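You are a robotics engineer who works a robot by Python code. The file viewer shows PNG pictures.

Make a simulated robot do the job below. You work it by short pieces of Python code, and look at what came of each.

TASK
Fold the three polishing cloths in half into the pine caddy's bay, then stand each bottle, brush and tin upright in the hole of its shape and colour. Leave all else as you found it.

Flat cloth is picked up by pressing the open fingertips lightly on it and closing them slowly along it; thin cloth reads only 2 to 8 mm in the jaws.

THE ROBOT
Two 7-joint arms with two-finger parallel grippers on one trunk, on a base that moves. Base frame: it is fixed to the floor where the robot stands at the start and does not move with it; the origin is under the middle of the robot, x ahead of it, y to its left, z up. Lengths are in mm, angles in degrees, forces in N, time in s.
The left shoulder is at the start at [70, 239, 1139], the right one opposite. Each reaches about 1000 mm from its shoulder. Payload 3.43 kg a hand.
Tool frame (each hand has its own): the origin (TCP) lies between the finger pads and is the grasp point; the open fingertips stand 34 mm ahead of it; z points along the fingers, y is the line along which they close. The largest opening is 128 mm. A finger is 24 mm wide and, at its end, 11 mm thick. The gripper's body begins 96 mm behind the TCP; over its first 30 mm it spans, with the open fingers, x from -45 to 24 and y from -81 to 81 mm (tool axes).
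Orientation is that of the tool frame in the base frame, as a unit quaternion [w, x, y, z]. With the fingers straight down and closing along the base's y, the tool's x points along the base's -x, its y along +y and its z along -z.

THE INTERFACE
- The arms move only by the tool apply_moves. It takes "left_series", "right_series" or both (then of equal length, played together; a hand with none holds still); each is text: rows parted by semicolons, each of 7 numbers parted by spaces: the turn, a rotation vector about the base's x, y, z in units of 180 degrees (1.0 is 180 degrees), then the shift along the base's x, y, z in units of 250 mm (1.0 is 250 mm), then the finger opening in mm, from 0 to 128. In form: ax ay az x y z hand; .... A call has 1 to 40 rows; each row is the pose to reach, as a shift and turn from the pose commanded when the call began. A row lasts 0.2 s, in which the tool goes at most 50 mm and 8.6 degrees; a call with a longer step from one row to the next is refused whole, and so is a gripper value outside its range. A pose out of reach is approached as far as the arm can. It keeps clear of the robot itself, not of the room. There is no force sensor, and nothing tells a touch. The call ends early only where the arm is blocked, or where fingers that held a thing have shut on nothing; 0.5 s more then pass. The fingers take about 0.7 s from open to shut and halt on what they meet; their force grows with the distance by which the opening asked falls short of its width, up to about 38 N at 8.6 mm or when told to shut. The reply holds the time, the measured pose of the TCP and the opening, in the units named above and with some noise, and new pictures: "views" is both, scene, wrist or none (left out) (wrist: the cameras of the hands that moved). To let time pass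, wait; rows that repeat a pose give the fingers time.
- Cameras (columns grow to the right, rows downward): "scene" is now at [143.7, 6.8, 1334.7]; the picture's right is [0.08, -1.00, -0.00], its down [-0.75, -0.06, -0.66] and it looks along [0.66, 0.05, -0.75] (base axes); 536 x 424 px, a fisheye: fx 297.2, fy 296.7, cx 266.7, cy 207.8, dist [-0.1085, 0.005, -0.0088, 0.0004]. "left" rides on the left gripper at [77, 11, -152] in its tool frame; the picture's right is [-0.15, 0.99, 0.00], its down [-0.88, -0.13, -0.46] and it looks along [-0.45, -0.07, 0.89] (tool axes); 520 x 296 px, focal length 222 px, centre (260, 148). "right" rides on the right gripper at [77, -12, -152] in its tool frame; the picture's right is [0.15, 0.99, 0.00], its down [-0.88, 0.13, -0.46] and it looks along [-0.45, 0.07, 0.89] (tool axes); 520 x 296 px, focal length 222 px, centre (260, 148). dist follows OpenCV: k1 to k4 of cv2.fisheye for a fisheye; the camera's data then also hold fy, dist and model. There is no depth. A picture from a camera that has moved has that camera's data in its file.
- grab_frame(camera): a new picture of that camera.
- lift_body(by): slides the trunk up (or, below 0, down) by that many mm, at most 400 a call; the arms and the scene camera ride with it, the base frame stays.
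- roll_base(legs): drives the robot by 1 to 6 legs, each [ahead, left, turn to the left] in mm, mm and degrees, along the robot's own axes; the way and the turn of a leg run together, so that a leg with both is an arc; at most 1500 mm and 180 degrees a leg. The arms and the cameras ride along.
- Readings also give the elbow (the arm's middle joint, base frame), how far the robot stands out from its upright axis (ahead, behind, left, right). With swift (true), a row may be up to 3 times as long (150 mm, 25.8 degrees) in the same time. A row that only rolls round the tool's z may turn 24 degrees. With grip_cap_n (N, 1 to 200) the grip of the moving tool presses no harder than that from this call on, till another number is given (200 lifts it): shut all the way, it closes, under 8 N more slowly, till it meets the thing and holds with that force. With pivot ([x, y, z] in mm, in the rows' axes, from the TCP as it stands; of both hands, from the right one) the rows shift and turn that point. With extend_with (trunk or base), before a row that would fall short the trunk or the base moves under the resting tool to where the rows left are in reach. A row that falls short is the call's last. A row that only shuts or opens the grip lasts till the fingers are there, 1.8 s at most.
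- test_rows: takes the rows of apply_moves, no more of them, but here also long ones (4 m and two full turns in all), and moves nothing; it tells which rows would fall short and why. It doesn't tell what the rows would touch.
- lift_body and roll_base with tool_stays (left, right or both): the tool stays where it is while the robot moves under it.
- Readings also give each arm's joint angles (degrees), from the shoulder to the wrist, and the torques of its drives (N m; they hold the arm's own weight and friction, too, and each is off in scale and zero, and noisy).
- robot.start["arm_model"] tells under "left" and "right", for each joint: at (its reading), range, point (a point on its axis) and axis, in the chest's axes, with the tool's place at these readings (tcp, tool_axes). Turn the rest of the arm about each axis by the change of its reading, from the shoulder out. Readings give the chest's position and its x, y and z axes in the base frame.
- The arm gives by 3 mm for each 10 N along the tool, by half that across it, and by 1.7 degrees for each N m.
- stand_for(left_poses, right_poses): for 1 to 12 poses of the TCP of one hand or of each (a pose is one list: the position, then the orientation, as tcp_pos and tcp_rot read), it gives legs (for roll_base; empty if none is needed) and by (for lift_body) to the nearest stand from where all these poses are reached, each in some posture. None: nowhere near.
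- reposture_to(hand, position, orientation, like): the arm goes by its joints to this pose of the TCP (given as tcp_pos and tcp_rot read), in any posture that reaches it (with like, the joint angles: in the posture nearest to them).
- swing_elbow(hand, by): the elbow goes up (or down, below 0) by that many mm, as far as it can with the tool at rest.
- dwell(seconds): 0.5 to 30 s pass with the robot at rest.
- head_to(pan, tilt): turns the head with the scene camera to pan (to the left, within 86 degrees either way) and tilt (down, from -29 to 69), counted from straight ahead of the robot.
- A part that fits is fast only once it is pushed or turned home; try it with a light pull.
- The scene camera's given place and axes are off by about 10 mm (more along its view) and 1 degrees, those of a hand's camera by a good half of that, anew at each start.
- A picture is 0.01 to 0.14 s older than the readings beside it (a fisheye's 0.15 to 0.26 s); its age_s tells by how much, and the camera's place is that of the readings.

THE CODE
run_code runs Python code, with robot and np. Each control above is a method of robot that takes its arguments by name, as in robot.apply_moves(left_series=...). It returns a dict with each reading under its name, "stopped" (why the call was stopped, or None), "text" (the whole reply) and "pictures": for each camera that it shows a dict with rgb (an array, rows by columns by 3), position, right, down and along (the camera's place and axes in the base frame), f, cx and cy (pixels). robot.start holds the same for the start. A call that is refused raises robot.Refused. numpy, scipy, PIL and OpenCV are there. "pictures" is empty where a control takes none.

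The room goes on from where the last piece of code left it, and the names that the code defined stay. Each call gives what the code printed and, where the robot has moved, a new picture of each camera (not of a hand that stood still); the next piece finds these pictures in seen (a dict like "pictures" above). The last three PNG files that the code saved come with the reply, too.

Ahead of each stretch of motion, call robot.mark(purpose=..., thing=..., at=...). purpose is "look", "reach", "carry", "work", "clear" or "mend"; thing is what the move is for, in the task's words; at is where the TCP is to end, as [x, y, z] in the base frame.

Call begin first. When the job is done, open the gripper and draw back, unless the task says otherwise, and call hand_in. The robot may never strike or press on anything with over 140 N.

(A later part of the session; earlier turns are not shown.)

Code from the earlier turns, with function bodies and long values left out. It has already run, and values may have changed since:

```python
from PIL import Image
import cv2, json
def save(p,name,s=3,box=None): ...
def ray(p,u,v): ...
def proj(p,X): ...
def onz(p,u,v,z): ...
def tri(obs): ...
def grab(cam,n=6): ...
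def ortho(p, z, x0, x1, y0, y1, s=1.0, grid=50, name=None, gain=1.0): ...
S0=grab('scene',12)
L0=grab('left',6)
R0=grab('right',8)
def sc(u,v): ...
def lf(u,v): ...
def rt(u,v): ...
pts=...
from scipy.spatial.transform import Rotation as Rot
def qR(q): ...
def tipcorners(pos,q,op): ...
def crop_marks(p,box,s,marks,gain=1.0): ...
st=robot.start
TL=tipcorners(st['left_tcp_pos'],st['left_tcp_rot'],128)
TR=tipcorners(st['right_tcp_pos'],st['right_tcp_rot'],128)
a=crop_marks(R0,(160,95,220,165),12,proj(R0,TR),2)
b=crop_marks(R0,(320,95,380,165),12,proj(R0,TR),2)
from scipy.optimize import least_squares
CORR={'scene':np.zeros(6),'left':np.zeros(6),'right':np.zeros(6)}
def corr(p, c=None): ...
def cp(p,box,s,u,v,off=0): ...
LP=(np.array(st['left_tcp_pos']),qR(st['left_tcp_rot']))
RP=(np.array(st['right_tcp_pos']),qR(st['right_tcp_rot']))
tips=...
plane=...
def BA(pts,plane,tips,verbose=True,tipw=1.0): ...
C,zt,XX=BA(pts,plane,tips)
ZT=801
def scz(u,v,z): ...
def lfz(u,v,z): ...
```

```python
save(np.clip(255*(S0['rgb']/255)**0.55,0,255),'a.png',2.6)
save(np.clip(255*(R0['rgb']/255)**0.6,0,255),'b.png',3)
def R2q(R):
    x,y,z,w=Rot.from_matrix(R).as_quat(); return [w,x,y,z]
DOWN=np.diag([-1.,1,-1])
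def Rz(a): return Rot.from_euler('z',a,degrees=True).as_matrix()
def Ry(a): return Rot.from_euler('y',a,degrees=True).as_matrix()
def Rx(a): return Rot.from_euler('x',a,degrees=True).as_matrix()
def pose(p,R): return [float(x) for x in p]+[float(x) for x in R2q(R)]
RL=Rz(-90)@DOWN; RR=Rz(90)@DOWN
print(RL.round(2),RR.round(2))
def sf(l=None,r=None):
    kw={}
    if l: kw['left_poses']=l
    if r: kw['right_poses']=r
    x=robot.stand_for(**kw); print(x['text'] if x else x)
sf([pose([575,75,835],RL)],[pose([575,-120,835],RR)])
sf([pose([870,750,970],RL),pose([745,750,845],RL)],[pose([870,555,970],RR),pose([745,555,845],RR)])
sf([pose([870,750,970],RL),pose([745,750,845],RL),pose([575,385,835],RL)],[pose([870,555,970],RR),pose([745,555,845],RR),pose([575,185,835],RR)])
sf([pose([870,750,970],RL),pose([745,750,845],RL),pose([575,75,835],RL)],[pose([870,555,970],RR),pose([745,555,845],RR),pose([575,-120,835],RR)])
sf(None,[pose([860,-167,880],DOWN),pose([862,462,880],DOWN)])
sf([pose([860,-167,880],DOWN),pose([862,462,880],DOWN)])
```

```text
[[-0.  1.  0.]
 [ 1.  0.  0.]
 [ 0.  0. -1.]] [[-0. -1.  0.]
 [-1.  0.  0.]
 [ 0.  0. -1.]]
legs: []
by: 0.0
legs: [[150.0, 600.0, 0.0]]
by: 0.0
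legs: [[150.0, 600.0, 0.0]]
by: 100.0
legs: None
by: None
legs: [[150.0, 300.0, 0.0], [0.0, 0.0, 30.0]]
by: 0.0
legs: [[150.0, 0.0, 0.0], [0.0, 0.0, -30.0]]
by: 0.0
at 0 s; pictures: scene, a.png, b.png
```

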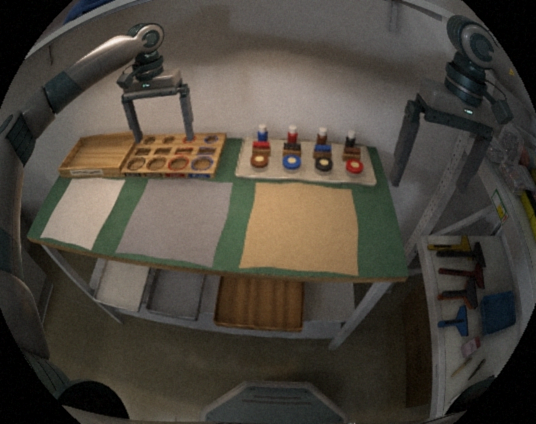

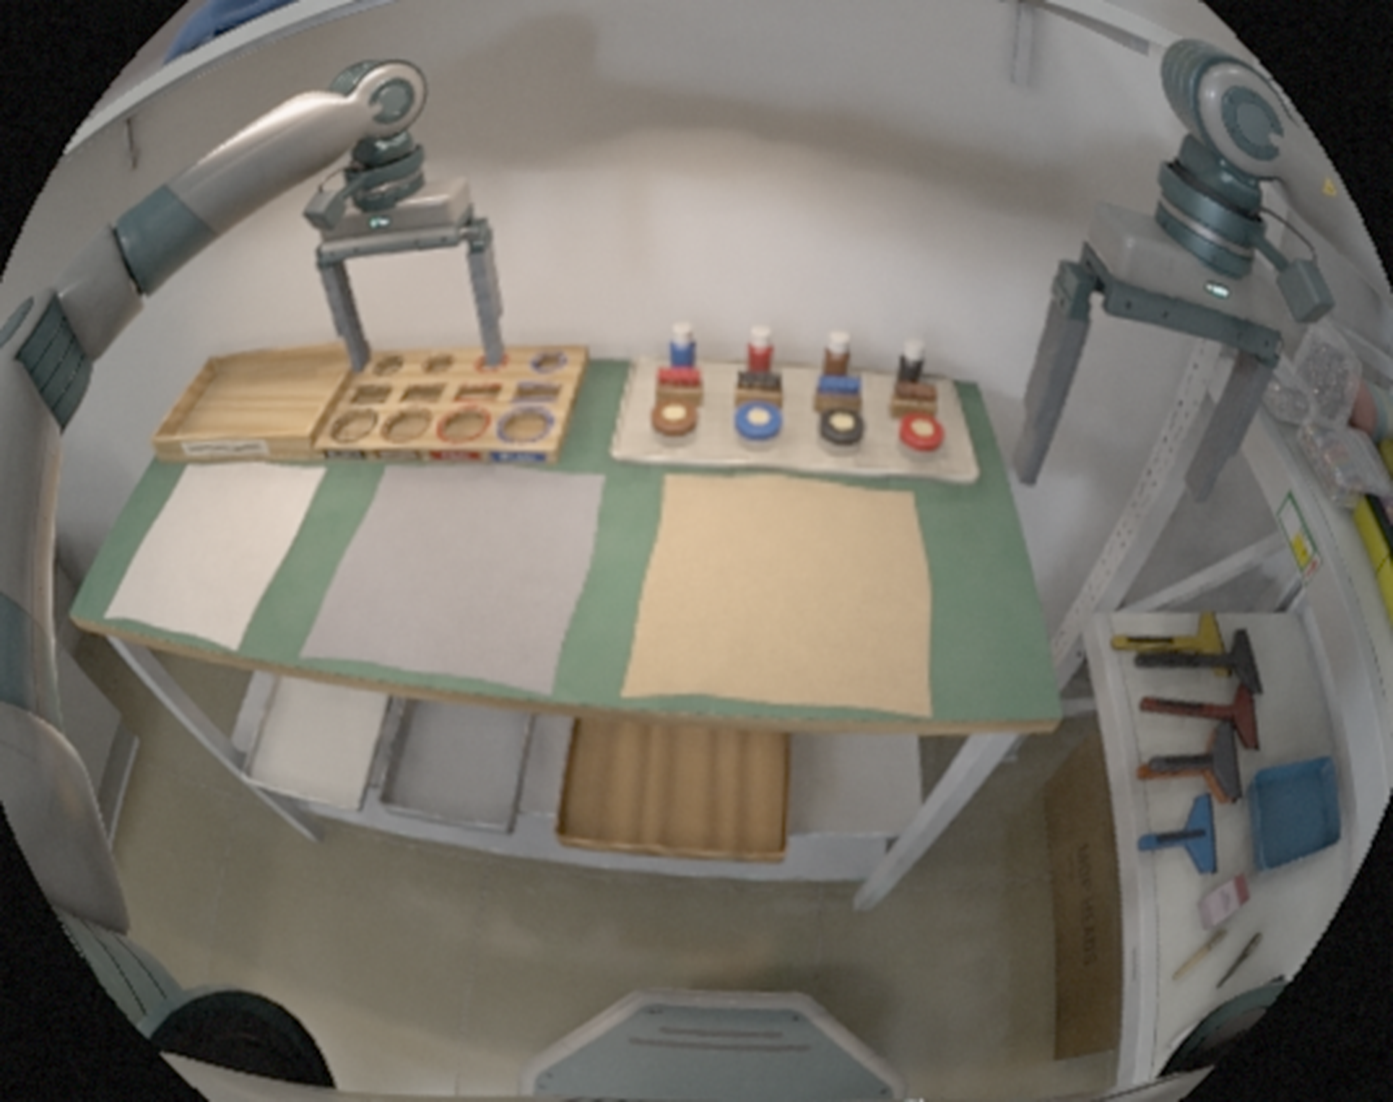

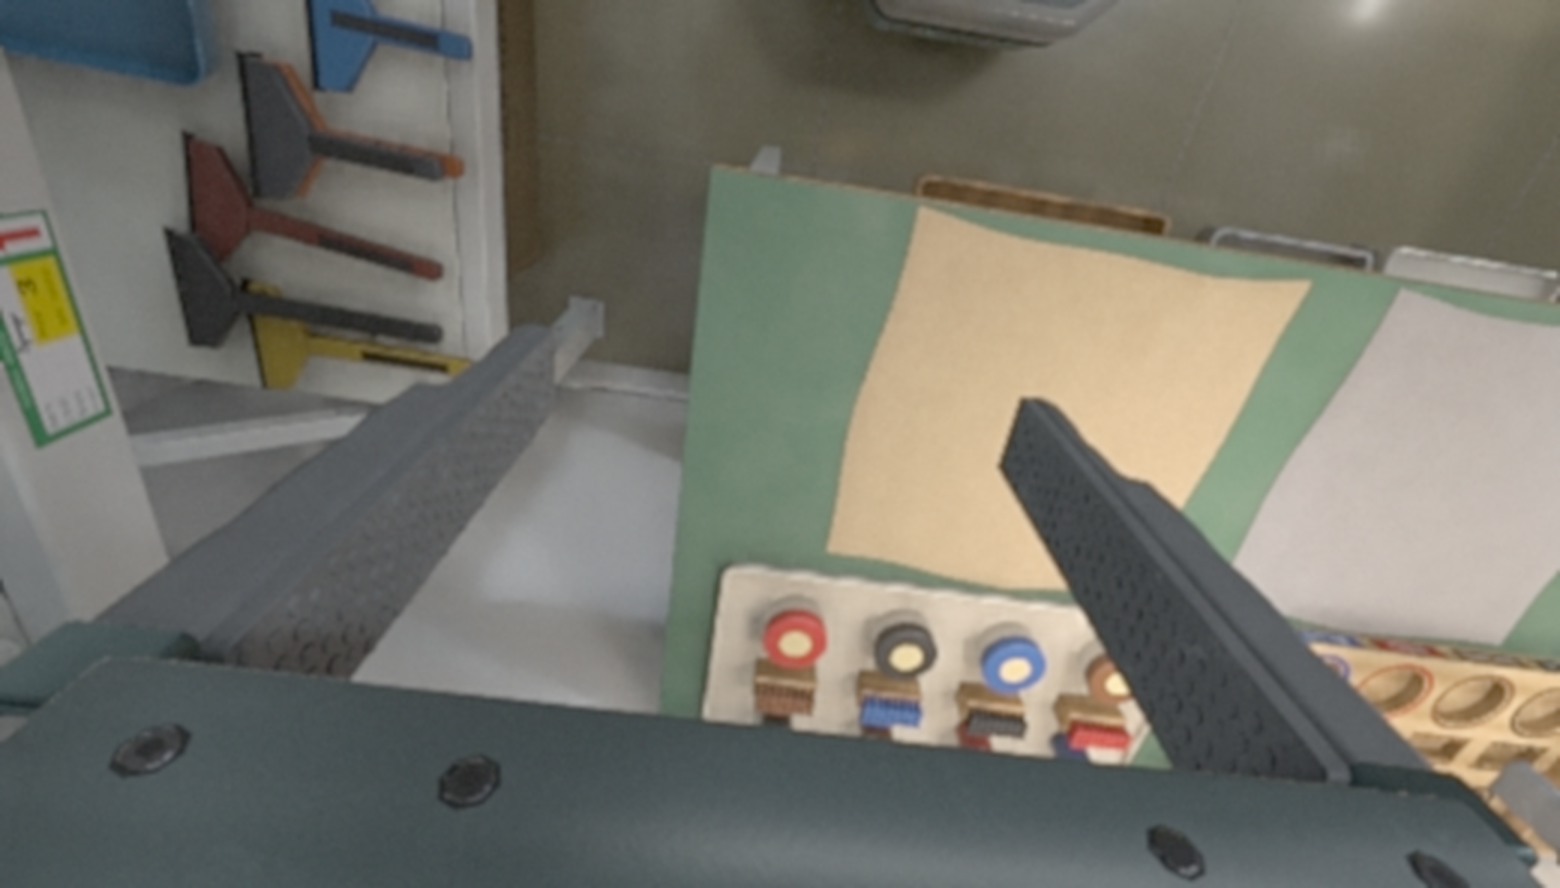

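```python
Sc=corr(S0); Rc=corr(R0)
def s26(u,v): return (u+.5)/2.6-.5,(v+.5)/2.6-.5
for k,(u,v) in dict(skirt_bot=(620,367),skirt_bot2=(685,374),leg=(768,148),rackfoot=(590,300)).items(): print(k,onz(Rc,u/3,v/3,0).round())
for k,(u,v) in dict(leftobj=(137,740),leftobj2=(112,850),legL=(318,841),legR=(865,912),skirt=(1080,712)).items(): print(k,onz(Sc,*s26(u,v),0).round())
print('base',tri([(Sc,*s26(805,995)),(Rc,890/3,22/3)]),tri([(Sc,*s26(643,992)),(Rc,1055/3,42/3)]))
for z in (150,250,300): print(z,onz(Sc,*s26(805,995),z).round(),onz(Sc,*s26(643,992),z).round(),onz(Sc,*s26(905,1085),z).round())
def onx(p,u,v,x):
    o,d=ray(p,u,v); return o+d*(x-o[0])/d[0]
for x in (930,1000):
  for k,(u,v) in dict(br=(1020,82),brtop=(1022,3),brL=(134,165),brLtop=(131,120),sh=(300,42),sh2=(300,22)).items(): print(x,k,onx(Sc,*s26(u,v),x).round())
```

```text
skirt_bot [ 896. -480.    0.]
skirt_bot2 [ 892. -354.    0.]
leg [ 470. -248.    0.]
rackfoot [ 772. -539.    0.]
leftobj [ 570. 1451.    0.]
leftobj2 [ 243. 1438.    0.]
legL [474. 808.   0.]
legR [ 463. -247.    0.]
skirt [ 879. -749.    0.]
base (array([ 283.25693137, -114.20321124,  202.23596237]), [7.3, 7.3]) (array([275.44318223, 117.99230579, 170.12502772]), [0.6, 0.6])
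150 [ 284. -126.  150.] [277. 119. 150.] [ 105. -292.  150.]
250 [ 273. -113.  250.] [267. 111. 250.] [ 109. -266.  250.]
300 [ 267. -107.  300.] [262. 107. 300.] [ 111. -252.  300.]
930 br [ 930. -261. 1197.]
930 brtop [ 930. -256. 1302.]
930 brL [ 930.  885. 1202.]
930 brLtop [ 930.  876. 1286.]
930 sh [ 930.  534. 1280.]
930 sh2 [ 930.  531. 1311.]
1000 br [1000. -287. 1185.]
1000 brtop [1000. -281. 1299.]
1000 brL [1000.  962. 1190.]
1000 brLtop [1000.  952. 1282.]
1000 sh [1000.  580. 1276.]
1000 sh2 [1000.  577. 1309.]
at 0 s; pictures: none, as the robot has not moved
```

```python
print('tray under',tri([(Sc,*s26(560,835)),(Rc,1168/3,217/3)]),tri([(Sc,*s26(785,857)),(Rc,918/3,178/3)]))
robot.mark(purpose='look',thing='floor on the way to the caddy',at=st['left_tcp_pos'])
r=robot.head_to(pan=70,tilt=42)
S1=grab('scene',6); S1['cam']='scene'
save(np.clip(255*(S1['rgb']/255)**0.6,0,255),'a.png',2.6)
```

```text
tray under (array([452.17482749, 222.01041169, 413.27091181]), [0.2, 0.2]) (array([455.03721552, -63.86840389, 377.98892378]), [0.1, 0.1])
at 2 s; pictures: scene, a.png
```

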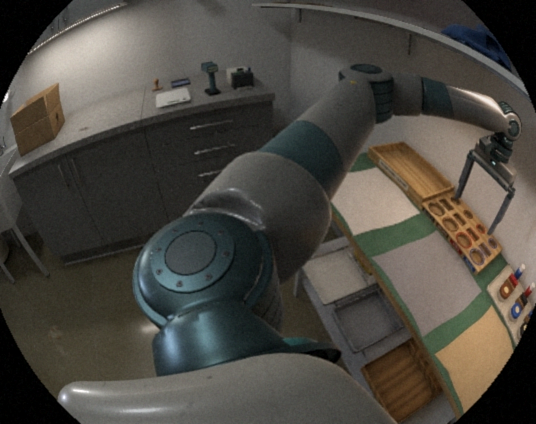

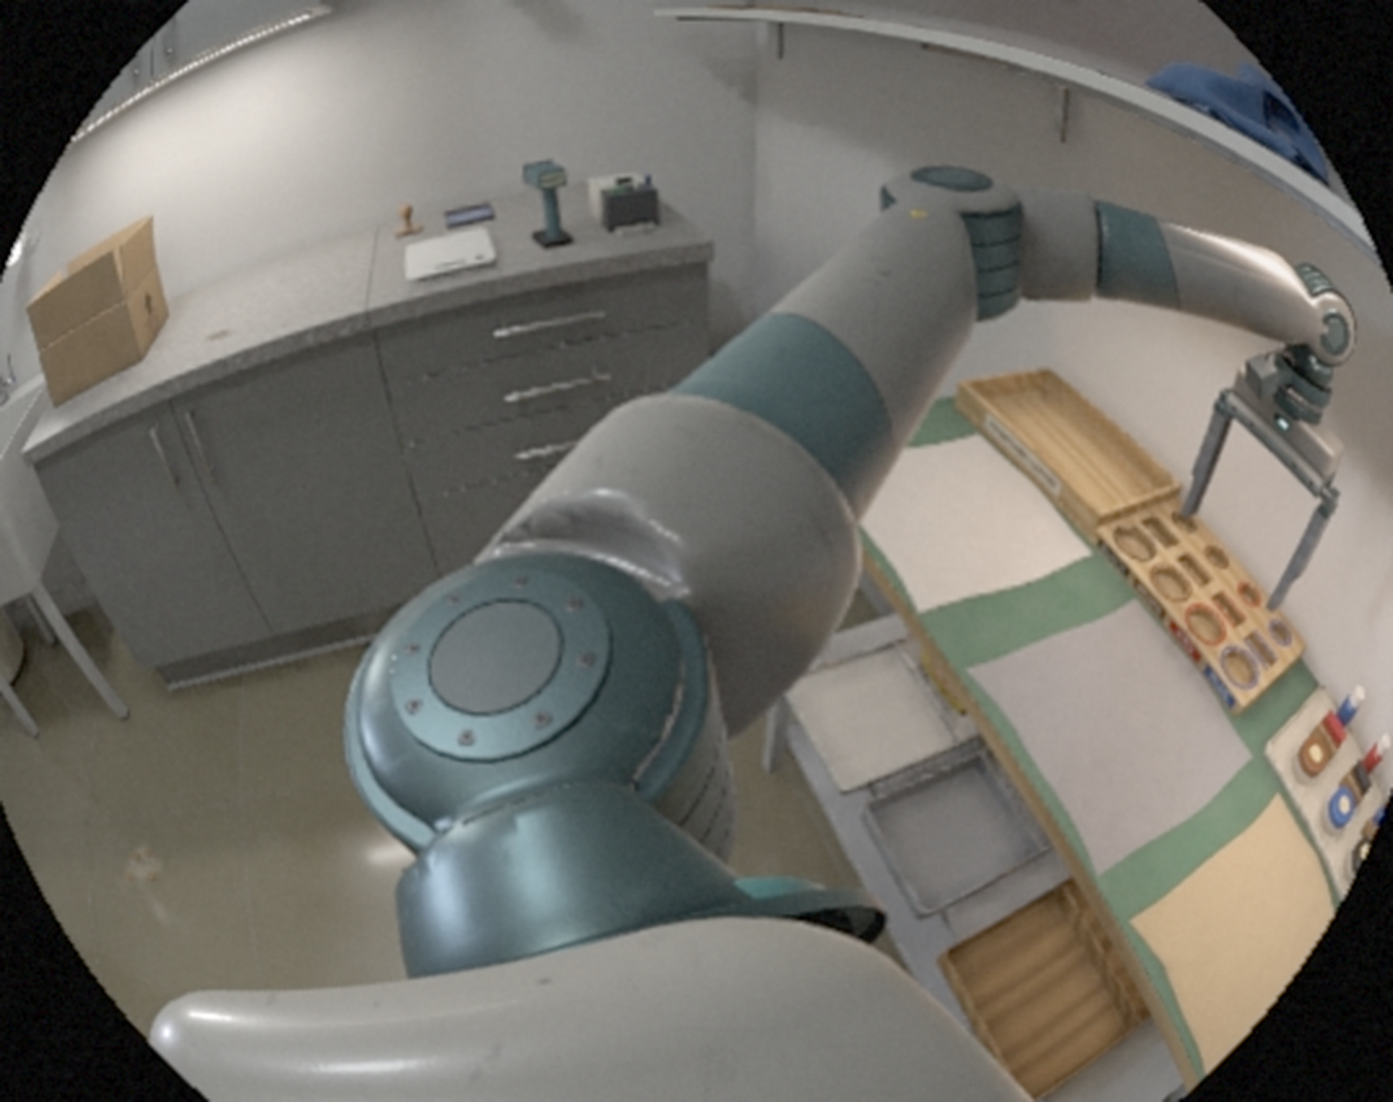

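```python
S1c=corr(S1)
b=onx(S1c,*s26(782,22),910); print('bracket',b.round())
o,d=ray(S1c,*s26(655,13))
for yy in (b[1],b[1]+150,b[1]+250): print('shelf front', (o+d*(yy-o[1])/d[1]).round())
print('corner',onx(S1c,*s26(755,100),910).round())
r=robot.head_to(pan=5,tilt=48)
STATE=dict(r)
CMD={h:[np.array(st[h+'_tcp_pos']),qR(st[h+'_tcp_rot']),128.] for h in ('left','right')}
from scipy.spatial.transform import Slerp
from scipy.interpolate import PchipInterpolator
def rowtxt(h,seq):
    p0,R0_,_=CMD[h]; out=[]
    for p,R,g in seq:
        rv=Rot.from_matrix(R@R0_.T).as_rotvec()/np.pi
        out.append(' '.join('%.5f'%x for x in list(rv)+list((np.asarray(p)-p0)/250))+' %.1f'%g)
    return '; '.join(out)
def path(h,way,n=None,v=40,w=7.5,ease=True,start=None):
    """smooth rows through waypoints [(p,R,g)], from the commanded pose"""
    pts_=[tuple(start or CMD[h])]+[(np.asarray(p,float),R,g) for p,R,g in way]
    cost=[0]
    for a,b in zip(pts_[:-1],pts_[1:]):
        cost.append(cost[-1]+max(np.linalg.norm(b[0]-a[0])/v,np.degrees(Rot.from_matrix(b[1]@a[1].T).magnitude())/w,abs(b[2]-a[2])/40,1e-3))
    cost=np.array(cost)
    if n is None: n=int(np.ceil(cost[-1]))+(1 if ease else 0)
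    t=np.arange(1,n+1)/n
    if ease: t=t-0.12*np.sin(2*np.pi*t)/(2*np.pi)*1.0
    t=np.clip(t*cost[-1],0,cost[-1])
    Pp=PchipInterpolator(cost,np.array([a[0] for a in pts_]))(t)
    Rs=Slerp(cost,Rot.from_matrix([a[1] for a in pts_]))(t).as_matrix()
    G=np.interp(t,cost,[a[2] for a in pts_])
    return list(zip(Pp,Rs,G))
def show(r):
    for h in ('left','right'):
        R=qR(r[h+'_tcp_rot']); e=np.degrees(Rot.from_matrix(R@CMD[h][1].T).as_rotvec())
        print(h,r[h+'_tcp_pos'],'err',(np.array(r[h+'_tcp_pos'])-CMD[h][0]).round(1),e.round(1),'open',r[h+'_opening'],'q',r[h+'_joint angles'],'tau',r[h+'_joint torques'],'elb',r[h+'_elbow'])
    print('t',r['time'],'stopped',r['stopped'],'base',r['robot x, y, heading'],'chest',r['chest position'])
def go(left=None,right=None,test=False,quiet=False,**kw):
    global STATE
    a={}
    if left and right:
        n=max(len(left),len(right)); left=left+[left[-1]]*(n-len(left)); right=right+[right[-1]]*(n-len(right))
    if left: a['left_series']=rowtxt('left',left)
    if right: a['right_series']=rowtxt('right',right)
    if test:
        r=robot.test_rows(**a); print(r['text']); return r
    r=robot.apply_moves(**a,**kw); STATE=r
    for h,s in (('left',left),('right',right)):
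        if s: CMD[h]=[np.array(s[-1][0],float),s[-1][1],float(s[-1][2])]
    if not quiet or r['stopped']: show(r)
    if r['stopped']: print(r['text'])
    return r
RC=Rz(-91.3)@DOWN
# mid line of the yellow cloth
cy=np.mean([XX[k] for k in ('y far-left','y far-right','y near-right','y near-left')],0); print(cy)
pl=path('left',[([575,75,905],RC,56)],n=15); pr=path('right',[([570,-122,905],RC,56)],n=15)
go(pl,pr,test=True);
```

```text
bracket [ 910. 1783. 1307.]
shelf front [ 599. 1783. 1331.]
shelf front [ 645. 1933. 1330.]
shelf front [ 676. 2033. 1329.]
corner [ 910. 1937. 1062.]
[572.67319276 -23.40130182 800.97458612]
every row is in reach
at 4 s; pictures: scene
```

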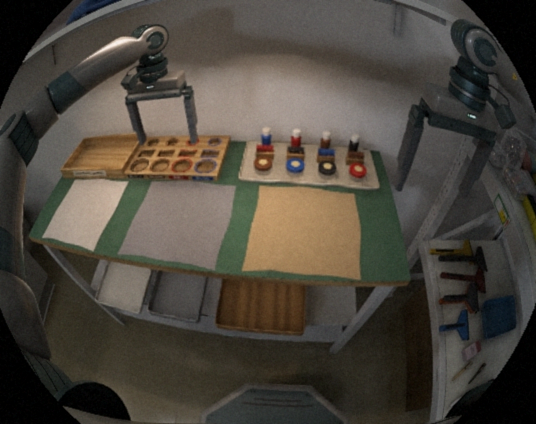

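```python
robot.mark(purpose='reach',thing='yellow polishing cloth',at=[575,76,834])
r=go(pl,pr)
def shot(cam,n=4):
    p=grab(cam,n); p['cam']=cam
    if cam!='scene':
        p['tcp']=np.array(STATE[cam+'_tcp_pos']); p['R']=qR(STATE[cam+'_tcp_rot'])
    return p
L1=shot('left');R1=shot('right',6);S2=shot('scene',6)
save(np.clip(L1['rgb']*1.3,0,255),'a.png',3);save(np.clip(R1['rgb']*1.3,0,255),'b.png',3);save(np.clip(S2['rgb']*1.4,0,255),'c.png',5,(170,60,450,300))
```

```text
left [573.8, 74.8, 906.1] err [-1.2 -0.2  1.1] [0.2 0.1 0.2] open 56.1 q [90.7, 25.9, -89.8, 104.4, 90.5, -90.5, -12.7] tau [26.53, 0.67, 11.5, -0.93, 0.23, -0.03, 0.14] elb [470.0, 397.0, 1143.0]
right [569.1, -122.3, 905.7] err [-0.9 -0.3  0.7] [-0.2  0.1  0.1] open 56.1 q [100.8, 31.1, -103.7, 107.9, -83.7, 79.8, -13.7] tau [34.66, -0.87, 9.83, -0.89, 0.37, 0.03, -0.08] elb [448.0, -433.0, 1202.0]
t 7.9 stopped None base [4.7, 2.1, -0.1] chest [5.2, -0.2, 1137.3]
at 8 s; pictures: scene, right, left, a.png, b.png, c.png
```

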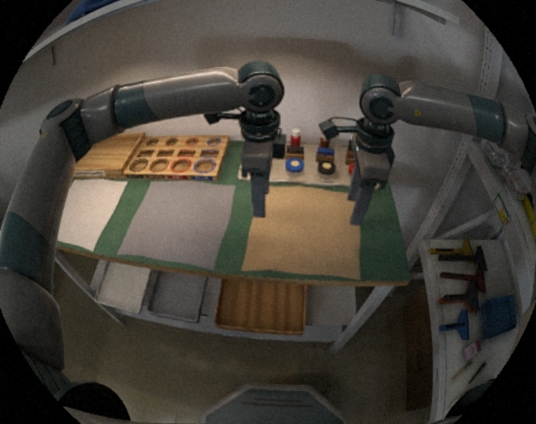

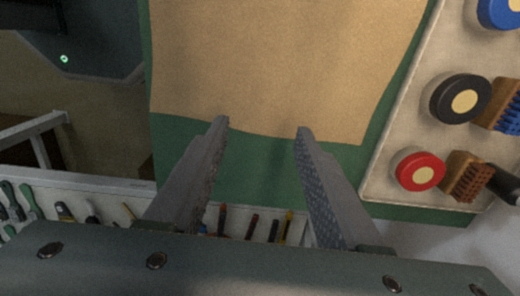

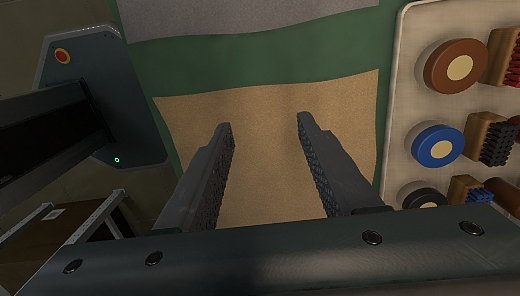

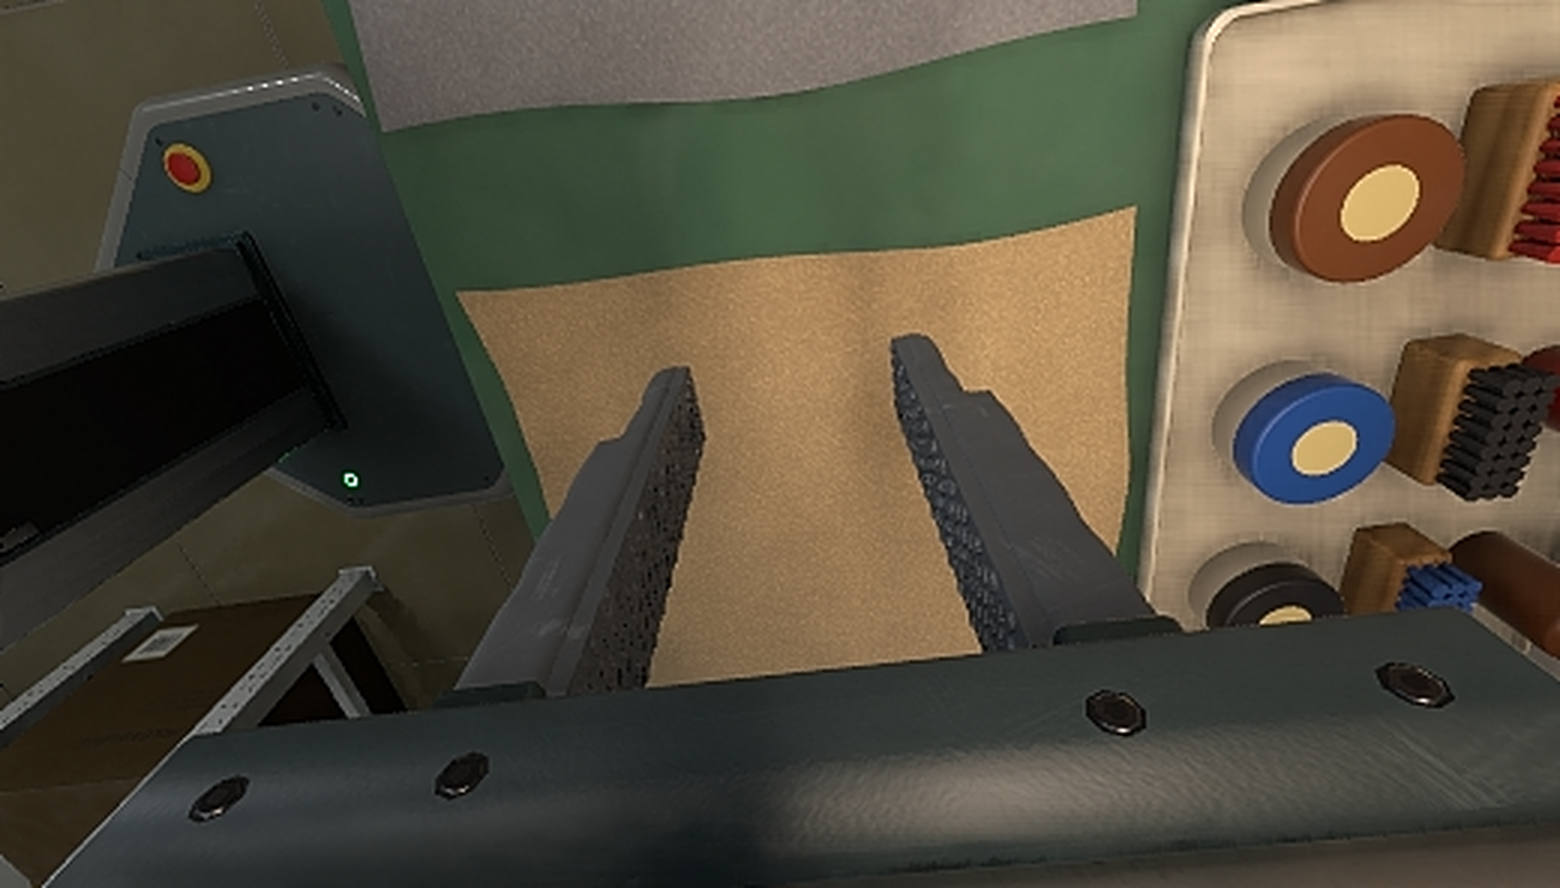

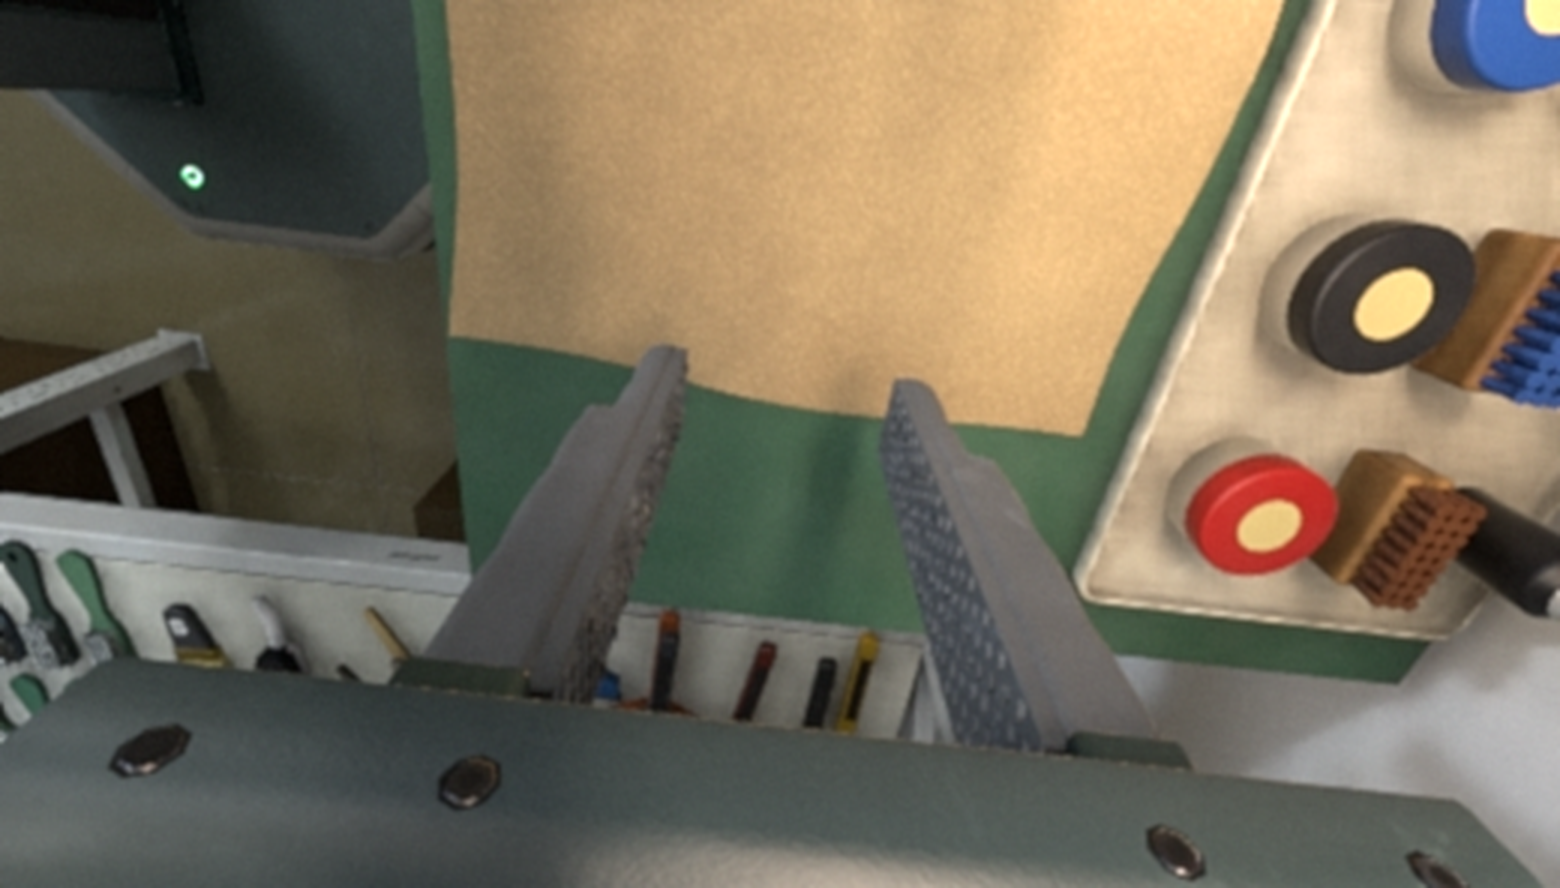

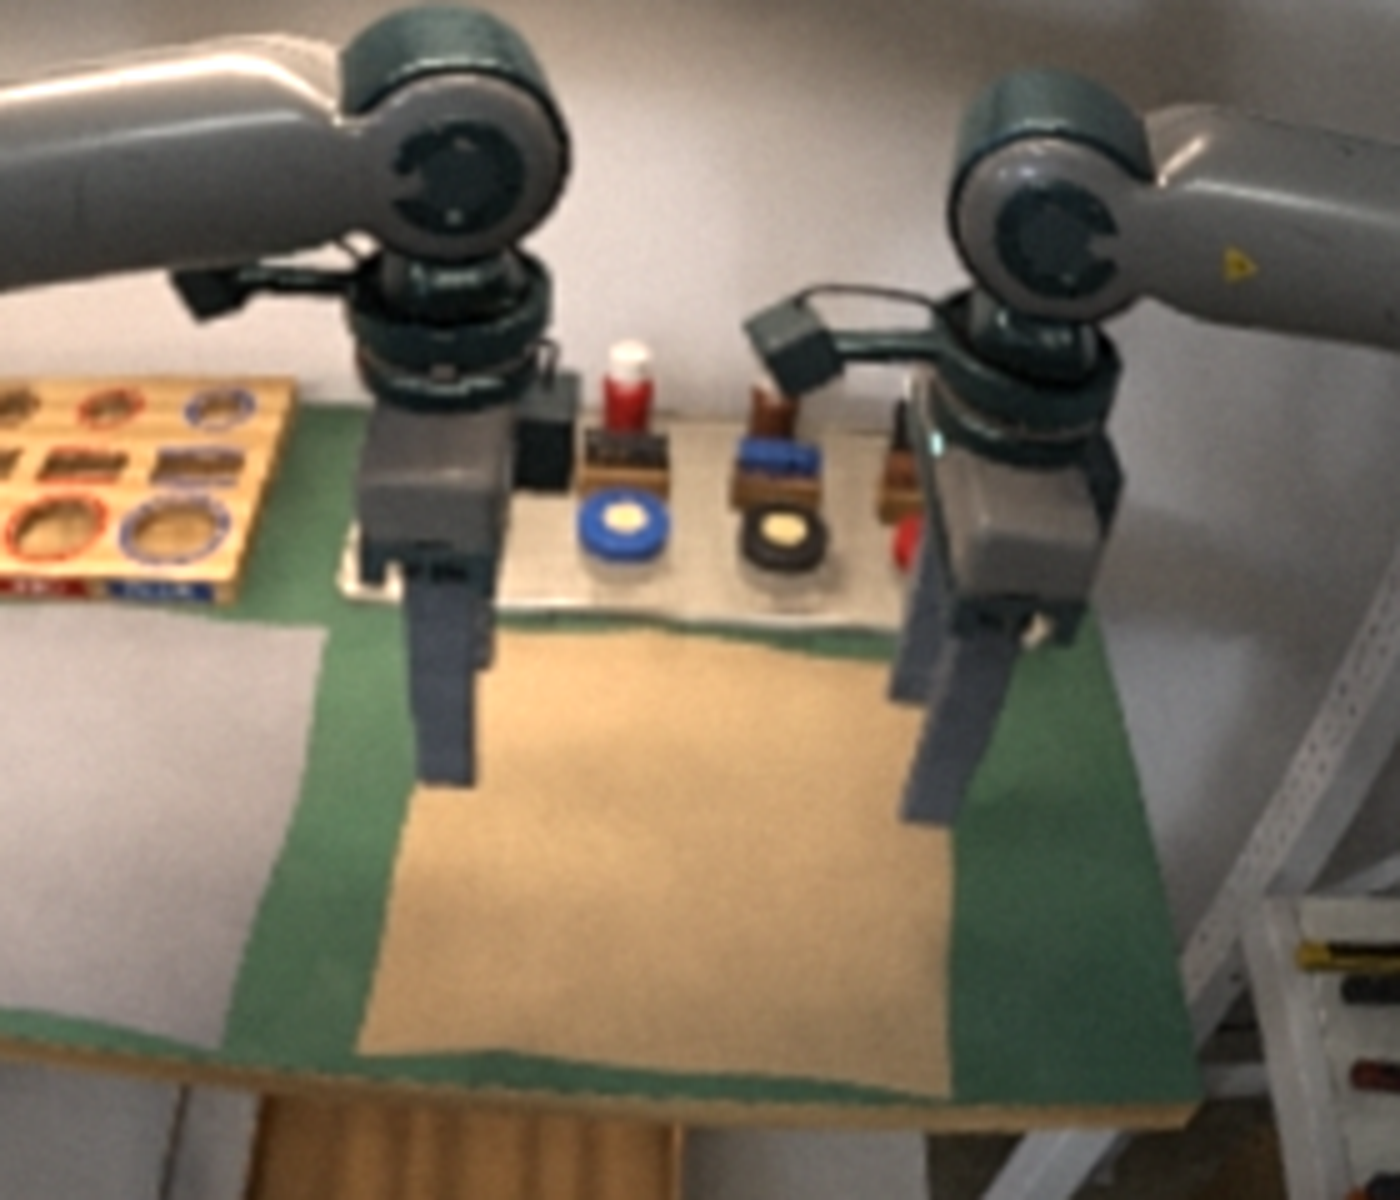

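```python
def o3(p,u,v): return (p,(u+.5)/3-.5,(v+.5)/3-.5)
pts['y far-left'].append(o3(L1,1136,206)); pts['y near-left'].append(o3(L1,456,292))
pts['g far-right'].append(o3(L1,1137,15)); pts['g near-right'].append(o3(L1,383,131))
pts['y far-right'].append(o3(R1,1083,436)); pts['y near-right'].append(o3(R1,449,336))
pts['tin blue top'].append(o3(L1,1325,448)); pts['tin black top'].append(o3(R1,1394,305))
pts['tin brown top']=[sc(957,236),o3(L1,1380,203),lf(396,490)]
pts['tin red top']=[sc(1342,260),o3(R1,1269,526),rt(796,644)]
pts['table far right']=[sc(1424,188),o3(R1,1398,684)]; plane.append('table far right')
def BA(pts,plane,tips,verbose=True,tipw=1.0):
    names=list(pts); X0=np.array([tri([(corr(p),u,v) for p,u,v in pts[k]])[0] for k in names])
    cams=['scene','left','right']
    def res(x,det=False):
        C={c:x[6*i:6*i+6] for i,c in enumerate(cams)}; zt,gap,tz=x[18:21]; X=x[21:].reshape(-1,3)
        r=[]; cache={}
        def cc(p):
            if id(p) not in cache: cache[id(p)]=corr(p,C[p['cam']])
            return cache[id(p)]
        for k,Xi in zip(names,X):
            e=[proj(cc(p),Xi)-[u,v] for p,u,v in pts[k]]
            if det: print(k,Xi.round(1),np.round(e,1).tolist())
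            r+=list(np.ravel(e)/0.5)
            if k in plane: r.append((Xi[2]-zt)/0.7)
        for (p,u,v),(o,R),xx,sd,half in tips:
            e=proj(cc(p),o+R@np.array([xx,sd*(half+gap),34+tz]))-[u,v]
            if det: print('tip',p['cam'],e.round(1),end='; ')
            r+=list(e/0.8*tipw)
        for c in cams:
            s=1 if c=='scene' else .6
            r+=list(C[c]/(s*np.array([7,7,12,.7,.7,.7])))
        r+=[gap/4,tz/1.5]
        return np.array(r)
    x0=np.concatenate([CORR[c] for c in cams]+[[800,0,0],X0.ravel()])
    o=least_squares(res,x0,loss='soft_l1',f_scale=2)
    cov=np.linalg.inv(o.jac.T@o.jac); sd=np.sqrt(np.diag(cov))
    if verbose: res(o.x,True); print()
    for i,c in enumerate(cams): print(c,o.x[6*i:6*i+6].round(2),sd[6*i:6*i+6].round(2))
    print('zt,gap,tz',o.x[18:21].round(2).tolist(),sd[18:21].round(2),'cost',o.cost)
    return {c:o.x[6*i:6*i+6] for i,c in enumerate(cams)},o.x[18],dict(zip(names,o.x[21:].reshape(-1,3)))
tips=[(a,b,c,d,64.) for a,b,c,d,e in tips]
LP1=(L1['tcp'],L1['R']);RP1=(R1['tcp'],R1['R'])
tips+=[(o3(L1,689,367),LP1,12,-1,28.05),(o3(L1,706,437),LP1,-12,-1,28.05),(o3(L1,892,341),LP1,12,1,28.05),(o3(L1,893,412),LP1,-12,1,28.05),
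(o3(R1,687,350),RP1,12,-1,28.05),(o3(R1,685,423),RP1,-12,-1,28.05),(o3(R1,894,380),RP1,12,1,28.05),(o3(R1,879,451),RP1,-12,1,28.05)]
C,zt,XX=BA(pts,plane,tips)
```

```text
y far-left [701.4  96.1 801.9] [[-0.1, -0.4], [-0.1, -0.5], [0.2, 0.1]]
g far-right [697.2 155.  802.1] [[0.3, -0.1], [-0.1, -0.1], [0.0, -0.1]]
g far-left [702.7 404.3 802.2] [[0.5, -0.4], [0.3, -0.3], [-0.2, 0.0]]
w far-right [698.8 485.  802.2] [[0.2, 0.1], [0.1, -0.0]]
y far-right [ 694.6 -152.2  802.2] [[-0.2, -0.0], [-0.0, -0.0], [-0.0, 0.1]]
y near-right [ 442.2 -142.   802.2] [[0.0, 0.1], [0.2, -0.0], [0.1, 0.1]]
y near-left [450.4 106.2 802.1] [[0.0, -0.0], [0.3, -0.2], [0.2, 0.1]]
g near-right [446.8 162.8 802.4] [[-0.3, -0.1], [-0.2, -0.3], [0.1, -0.0]]
table near right [ 438.4 -264.3  802.3] [[-0.0, 0.2], [-0.0, 0.1]]
tin black top [759.2 -80.2 834.5] [[0.3, 0.1], [-0.0, 0.3], [0.1, 0.0], [-0.1, -0.1]]
tin blue top [759.9   5.6 834.4] [[0.5, -0.2], [0.1, 0.3], [0.3, 0.0], [-0.2, -0.1]]
hole blue [746.7 247.6 823.1] [[-0.5, 0.5], [-0.2, 0.3]]
hole red [746.  318.8 824.2] [[-0.5, -0.1], [-0.1, -0.2], [-0.3, 0.3]]
hole blue bottle [860.9 247.3 823.8] [[-0.2, 0.3], [-0.1, 0.2]]
cap brown [858.7 -80.9 873.9] [[-0.0, 0.1], [-0.0, 0.0]]
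tin brown top [758.2  92.  836.3] [[-0.1, -0.5], [-0.1, 0.1], [0.1, 0.1]]
tin red top [ 760.4 -167.   832.4] [[-0.2, -0.2], [-0.0, 0.0], [-0.1, -0.2]]
table far right [ 895.3 -265.3  802.2] [[0.0, 0.3], [0.1, 0.0]]
tip left [ 0.4 -0.3]; tip left [ 0.7 -0.4]; tip left [-0.2  0.3]; tip left [0.1 1.5]; tip right [ 0.7 -0.3]; tip right [0.2 0.4]; tip right [ 0.4 -1.4]; tip right [-0.4  0.6]; tip scene [0.2 0.9]; tip scene [0.5 0.6]; tip scene [-0.1  0. ]; tip scene [ 0.3 -0.4]; tip left [-0.7 -0.8]; tip left [-0.8  0.7]; tip left [-0.7 -1.5]; tip left [0.9 0.7]; tip right [ 0.1 -0.6]; tip right [-1.5  1.3]; tip right [ 0.4 -0.8]; tip right [-0.7  0.7]; 
scene [-1.542e+01 -6.250e+00  1.193e+01 -1.000e-02 -2.400e-01  4.400e-01] [2.25 2.09 1.59 0.17 0.18 0.09]
left [-2.81  0.29  6.85 -0.03 -0.21 -0.32] [0.66 1.08 1.62 0.23 0.15 0.12]
right [-0.56 -2.67 12.75  0.13 -0.36 -0.09] [0.48 0.83 1.67 0.11 0.09 0.1 ]
zt,gap,tz [802.18, 0.86, -0.71] [1.77 0.29 1.48] cost 29.278119482308753
at 8 s; pictures: none, as the robot has not moved
```

```python
CORR.update(C); ZT=802
RC=Rz(-92.2)@DOWN
gl=np.array([577.8,72,0]); gr=np.array([570.4,-128,0]); Z=np.array([0,0,1.])
def descend(h,g,R,zs,op): return [(g+Z*z,R,op) for z in zs]
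zs=[888,866,850,841,837,834.5]
r=go(descend('left',gl,RC,zs,56),descend('right',gr,RC,zs,56))
L2=shot('left');R2=shot('right',6)
save(np.clip(L2['rgb']*1.3,0,255),'a.png',3);save(np.clip(R2['rgb']*1.3,0,255),'b.png',3)
```

```text
left [576.5, 72.2, 835.8] err [-1.3  0.2  1.3] [ 0.2  0.2 -0.1] open 56.1 q [84.8, 25.2, -92.7, 102.7, 84.2, -86.5, -14.4] tau [25.6, 0.67, 11.82, -0.47, 0.07, 0.06, 0.08] elb [470.0, 393.0, 1100.0]
right [569.1, -128.6, 836.3] err [-1.3 -0.6  1.8] [-0.3  0.2 -0.1] open 56.1 q [95.5, 31.0, -107.5, 107.3, -89.9, 74.8, -12.2] tau [33.09, -0.65, 9.1, -0.66, 0.23, -0.07, -0.06] elb [452.0, -433.0, 1165.0]
t 9.5 stopped None base [4.7, 2.1, -0.1] chest [5.1, -0.2, 1137.1]
at 10 s; pictures: scene, right, left, a.png, b.png
```

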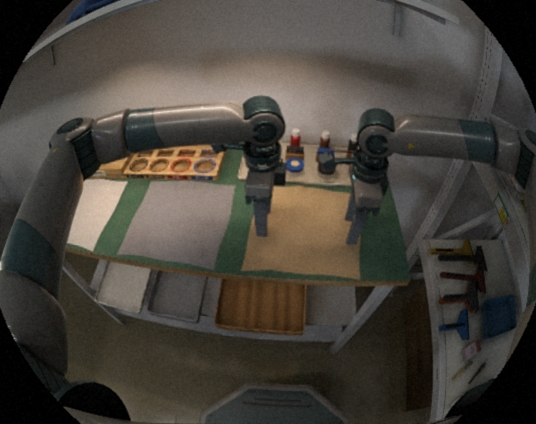

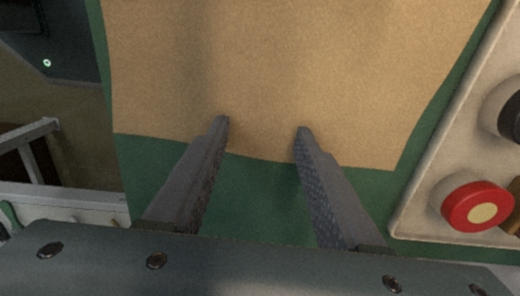

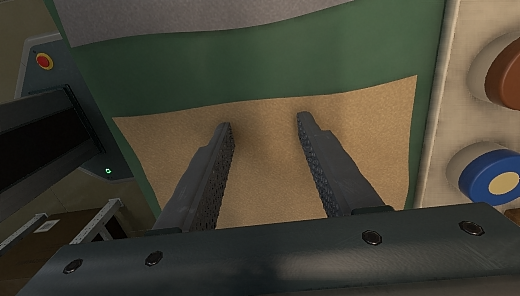

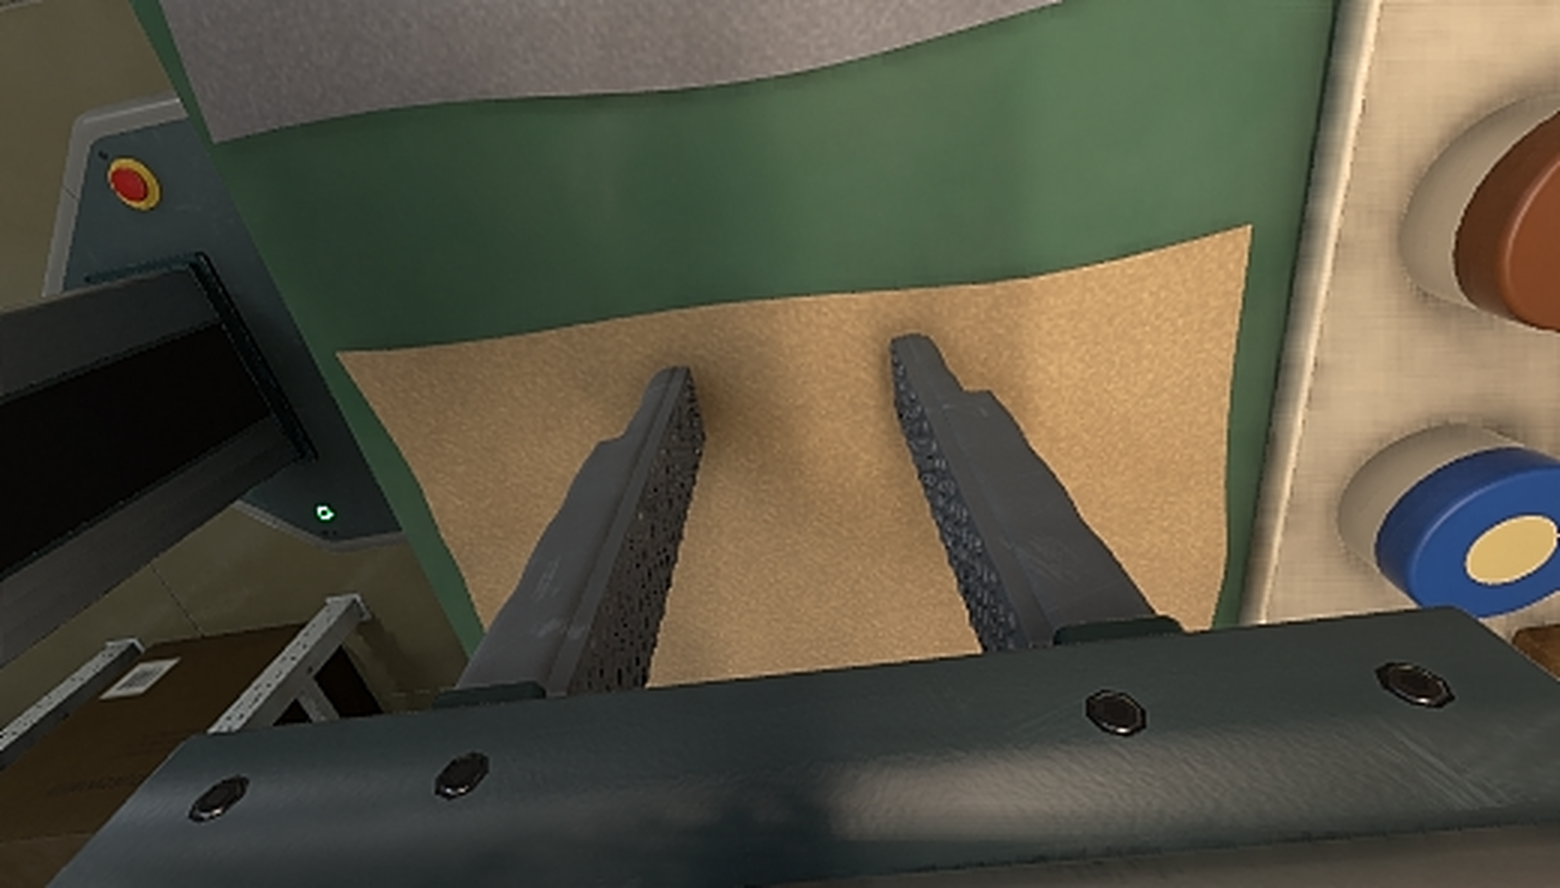

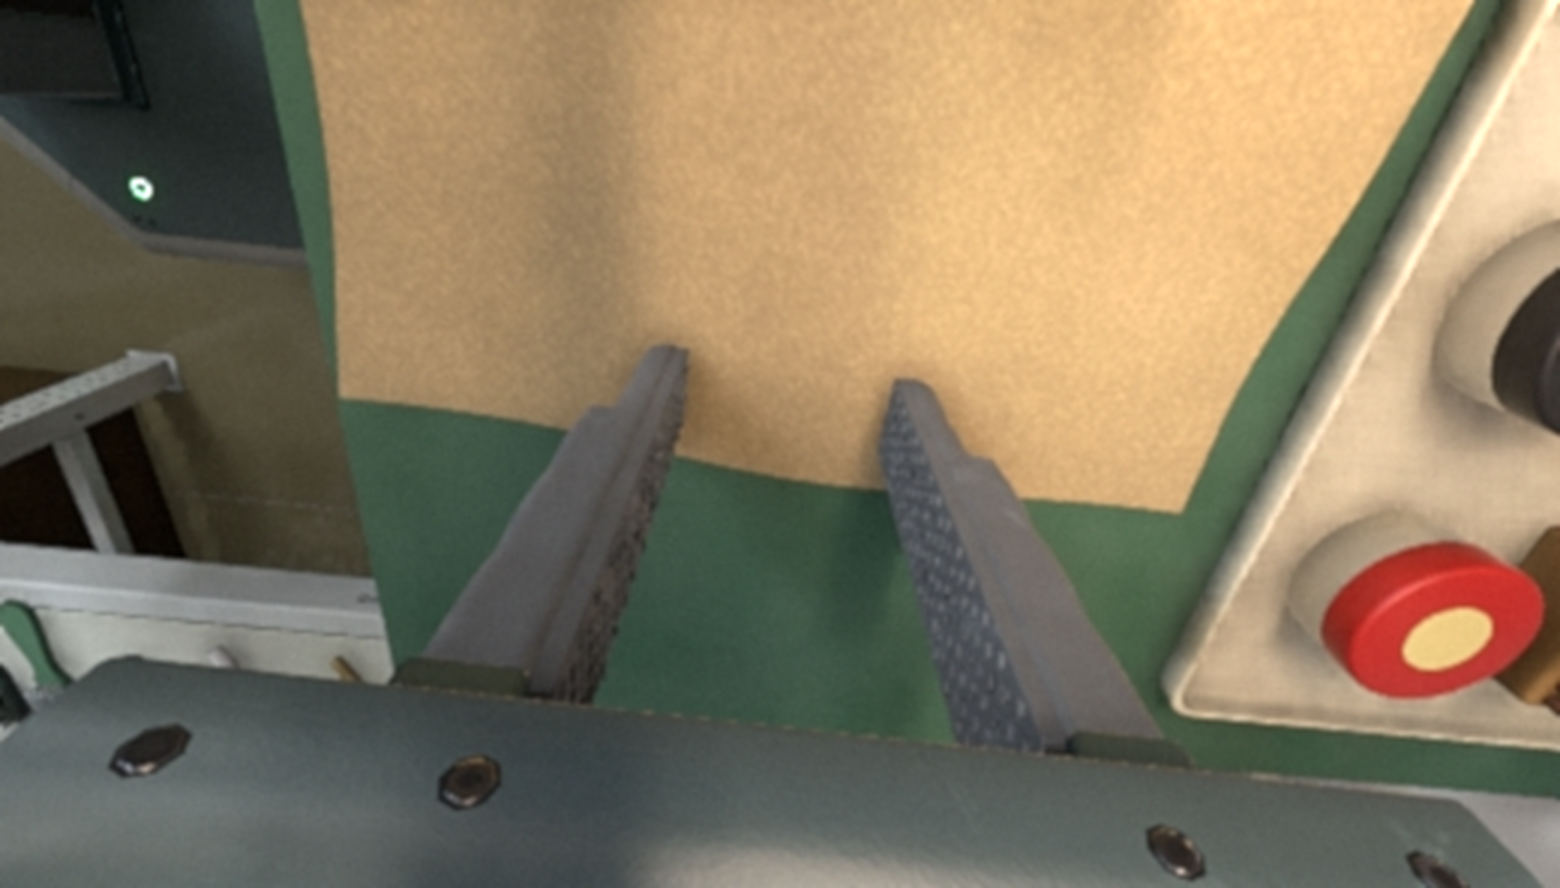

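```python
pts['y far-left'].append(o3(L2,1252,225)); pts['y near-left'].append(o3(L2,336,352)); pts['g near-right'].append(o3(L2,214,142))
pts['y far-right'].append(o3(R2,1184,513)); pts['y near-right'].append(o3(R2,340,398))
pts['tin blue top'].append(o3(L2,1511,550)); pts['tin red top'].append(o3(R2,1448,639))
pts['tin brown top']=pts['tin brown top'][:2]
C,zt,XX=BA(pts,plane,tips,verbose=False)
for k in XX: print(k,XX[k].round(1),end='; ')
print()
r=go(descend('left',gl,RC,[832.5],56),descend('right',gr,RC,[832.5],56))
```

```text
scene [-15.74  -6.37  11.93  -0.03  -0.22   0.44] [2.21 2.08 1.57 0.16 0.17 0.09]
left [-2.73  0.47  6.85  0.03 -0.22 -0.35] [0.6  0.94 1.56 0.17 0.14 0.11]
right [-0.75 -2.63 13.08  0.14 -0.32 -0.09] [0.45 0.81 1.61 0.1  0.08 0.1 ]
zt,gap,tz [802.1, 0.82, -0.7] [1.72 0.27 1.48] cost 31.03075931409629
y far-left [701.3  96.1 801.9]; g far-right [697.2 155.2 802.1]; g far-left [702.5 404.4 802.2]; w far-right [698.6 485.  802.1]; y far-right [ 694.8 -152.1  802.2]; y near-right [ 442.4 -142.   801.9]; y near-left [450.3 106.5 802. ]; g near-right [446.7 162.9 802.3]; table near right [ 438.4 -264.2  802.2]; tin black top [759.2 -80.3 834.4]; tin blue top [759.8   5.5 834.2]; hole blue [746.6 247.7 823. ]; hole red [745.8 318.8 824.2]; hole blue bottle [860.8 247.4 823.6]; cap brown [858.8 -80.9 873.7]; tin brown top [760.3  91.6 833.7]; tin red top [ 759.6 -166.5  833.5]; table far right [ 895.3 -265.3  802.1]; 
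left [576.4, 72.0, 835.5] err [-1.4  0.   3. ] [ 0.2  0.1 -0.1] open 56.1 q [84.8, 25.3, -92.7, 102.8, 84.1, -86.4, -14.4] tau [24.19, -1.04, 9.38, -0.8, 0.12, 0.14, 0.09] elb [470.0, 393.0, 1100.0]
right [569.0, -128.5, 836.0] err [-1.4 -0.5  3.5] [-0.2  0.1 -0.1] open 56.1 q [95.5, 31.0, -107.6, 107.3, -90.0, 74.8, -12.2] tau [30.8, -1.61, 8.41, -0.72, 0.32, -0.29, -0.06] elb [453.0, -433.0, 1164.0]
t 9.9 stopped None base [4.7, 2.1, -0.1] chest [4.7, -0.3, 1137.2]
at 10 s; pictures: scene
```

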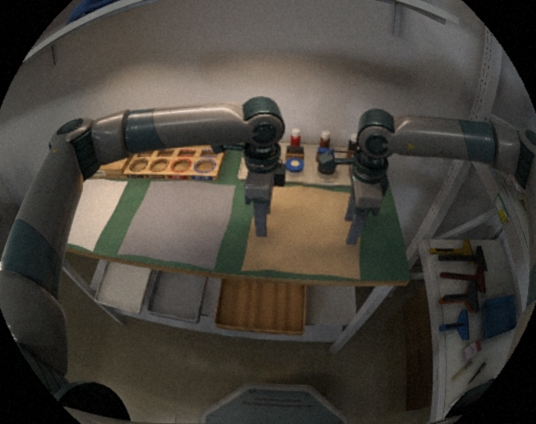

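```python
CORR.update(C)
robot.mark(purpose='work',thing='yellow polishing cloth',at=[578,72,833])
ops=[51,46,41,36,31,26,21,16,10,0]
r=go([(gl+Z*833,RC,o) for o in ops],[(gr+Z*833.3,RC,o) for o in ops])
L3=shot('left');R3=shot('right',6);S3=shot('scene',6)
save(np.clip(L3['rgb']*1.3,0,255),'a.png',3);save(np.clip(R3['rgb']*1.3,0,255),'b.png',3);save(np.clip(S3['rgb']*1.4,0,255),'c.png',6,(210,140,410,300))
```

```text
left [576.4, 71.8, 835.5] err [-1.4 -0.2  2.5] [ 0.2 -0.  -0.1] open 2.5 q [84.7, 25.2, -92.6, 102.8, 84.0, -86.4, -14.3] tau [24.26, -0.28, 10.03, -0.59, 0.26, 0.16, 0.17] elb [470.0, 393.0, 1099.0]
right [569.2, -128.4, 836.1] err [-1.2 -0.4  2.8] [-0.2  0.   0.1] open 2.7 q [95.4, 31.1, -107.5, 107.3, -90.1, 74.7, -12.3] tau [31.14, -0.9, 8.15, -0.69, 0.22, -0.03, -0.07] elb [452.0, -434.0, 1164.0]
t 17.1 stopped None base [4.7, 2.1, -0.1] chest [4.6, -0.1, 1137.1]
at 17 s; pictures: scene, right, left, a.png, b.png, c.png
```

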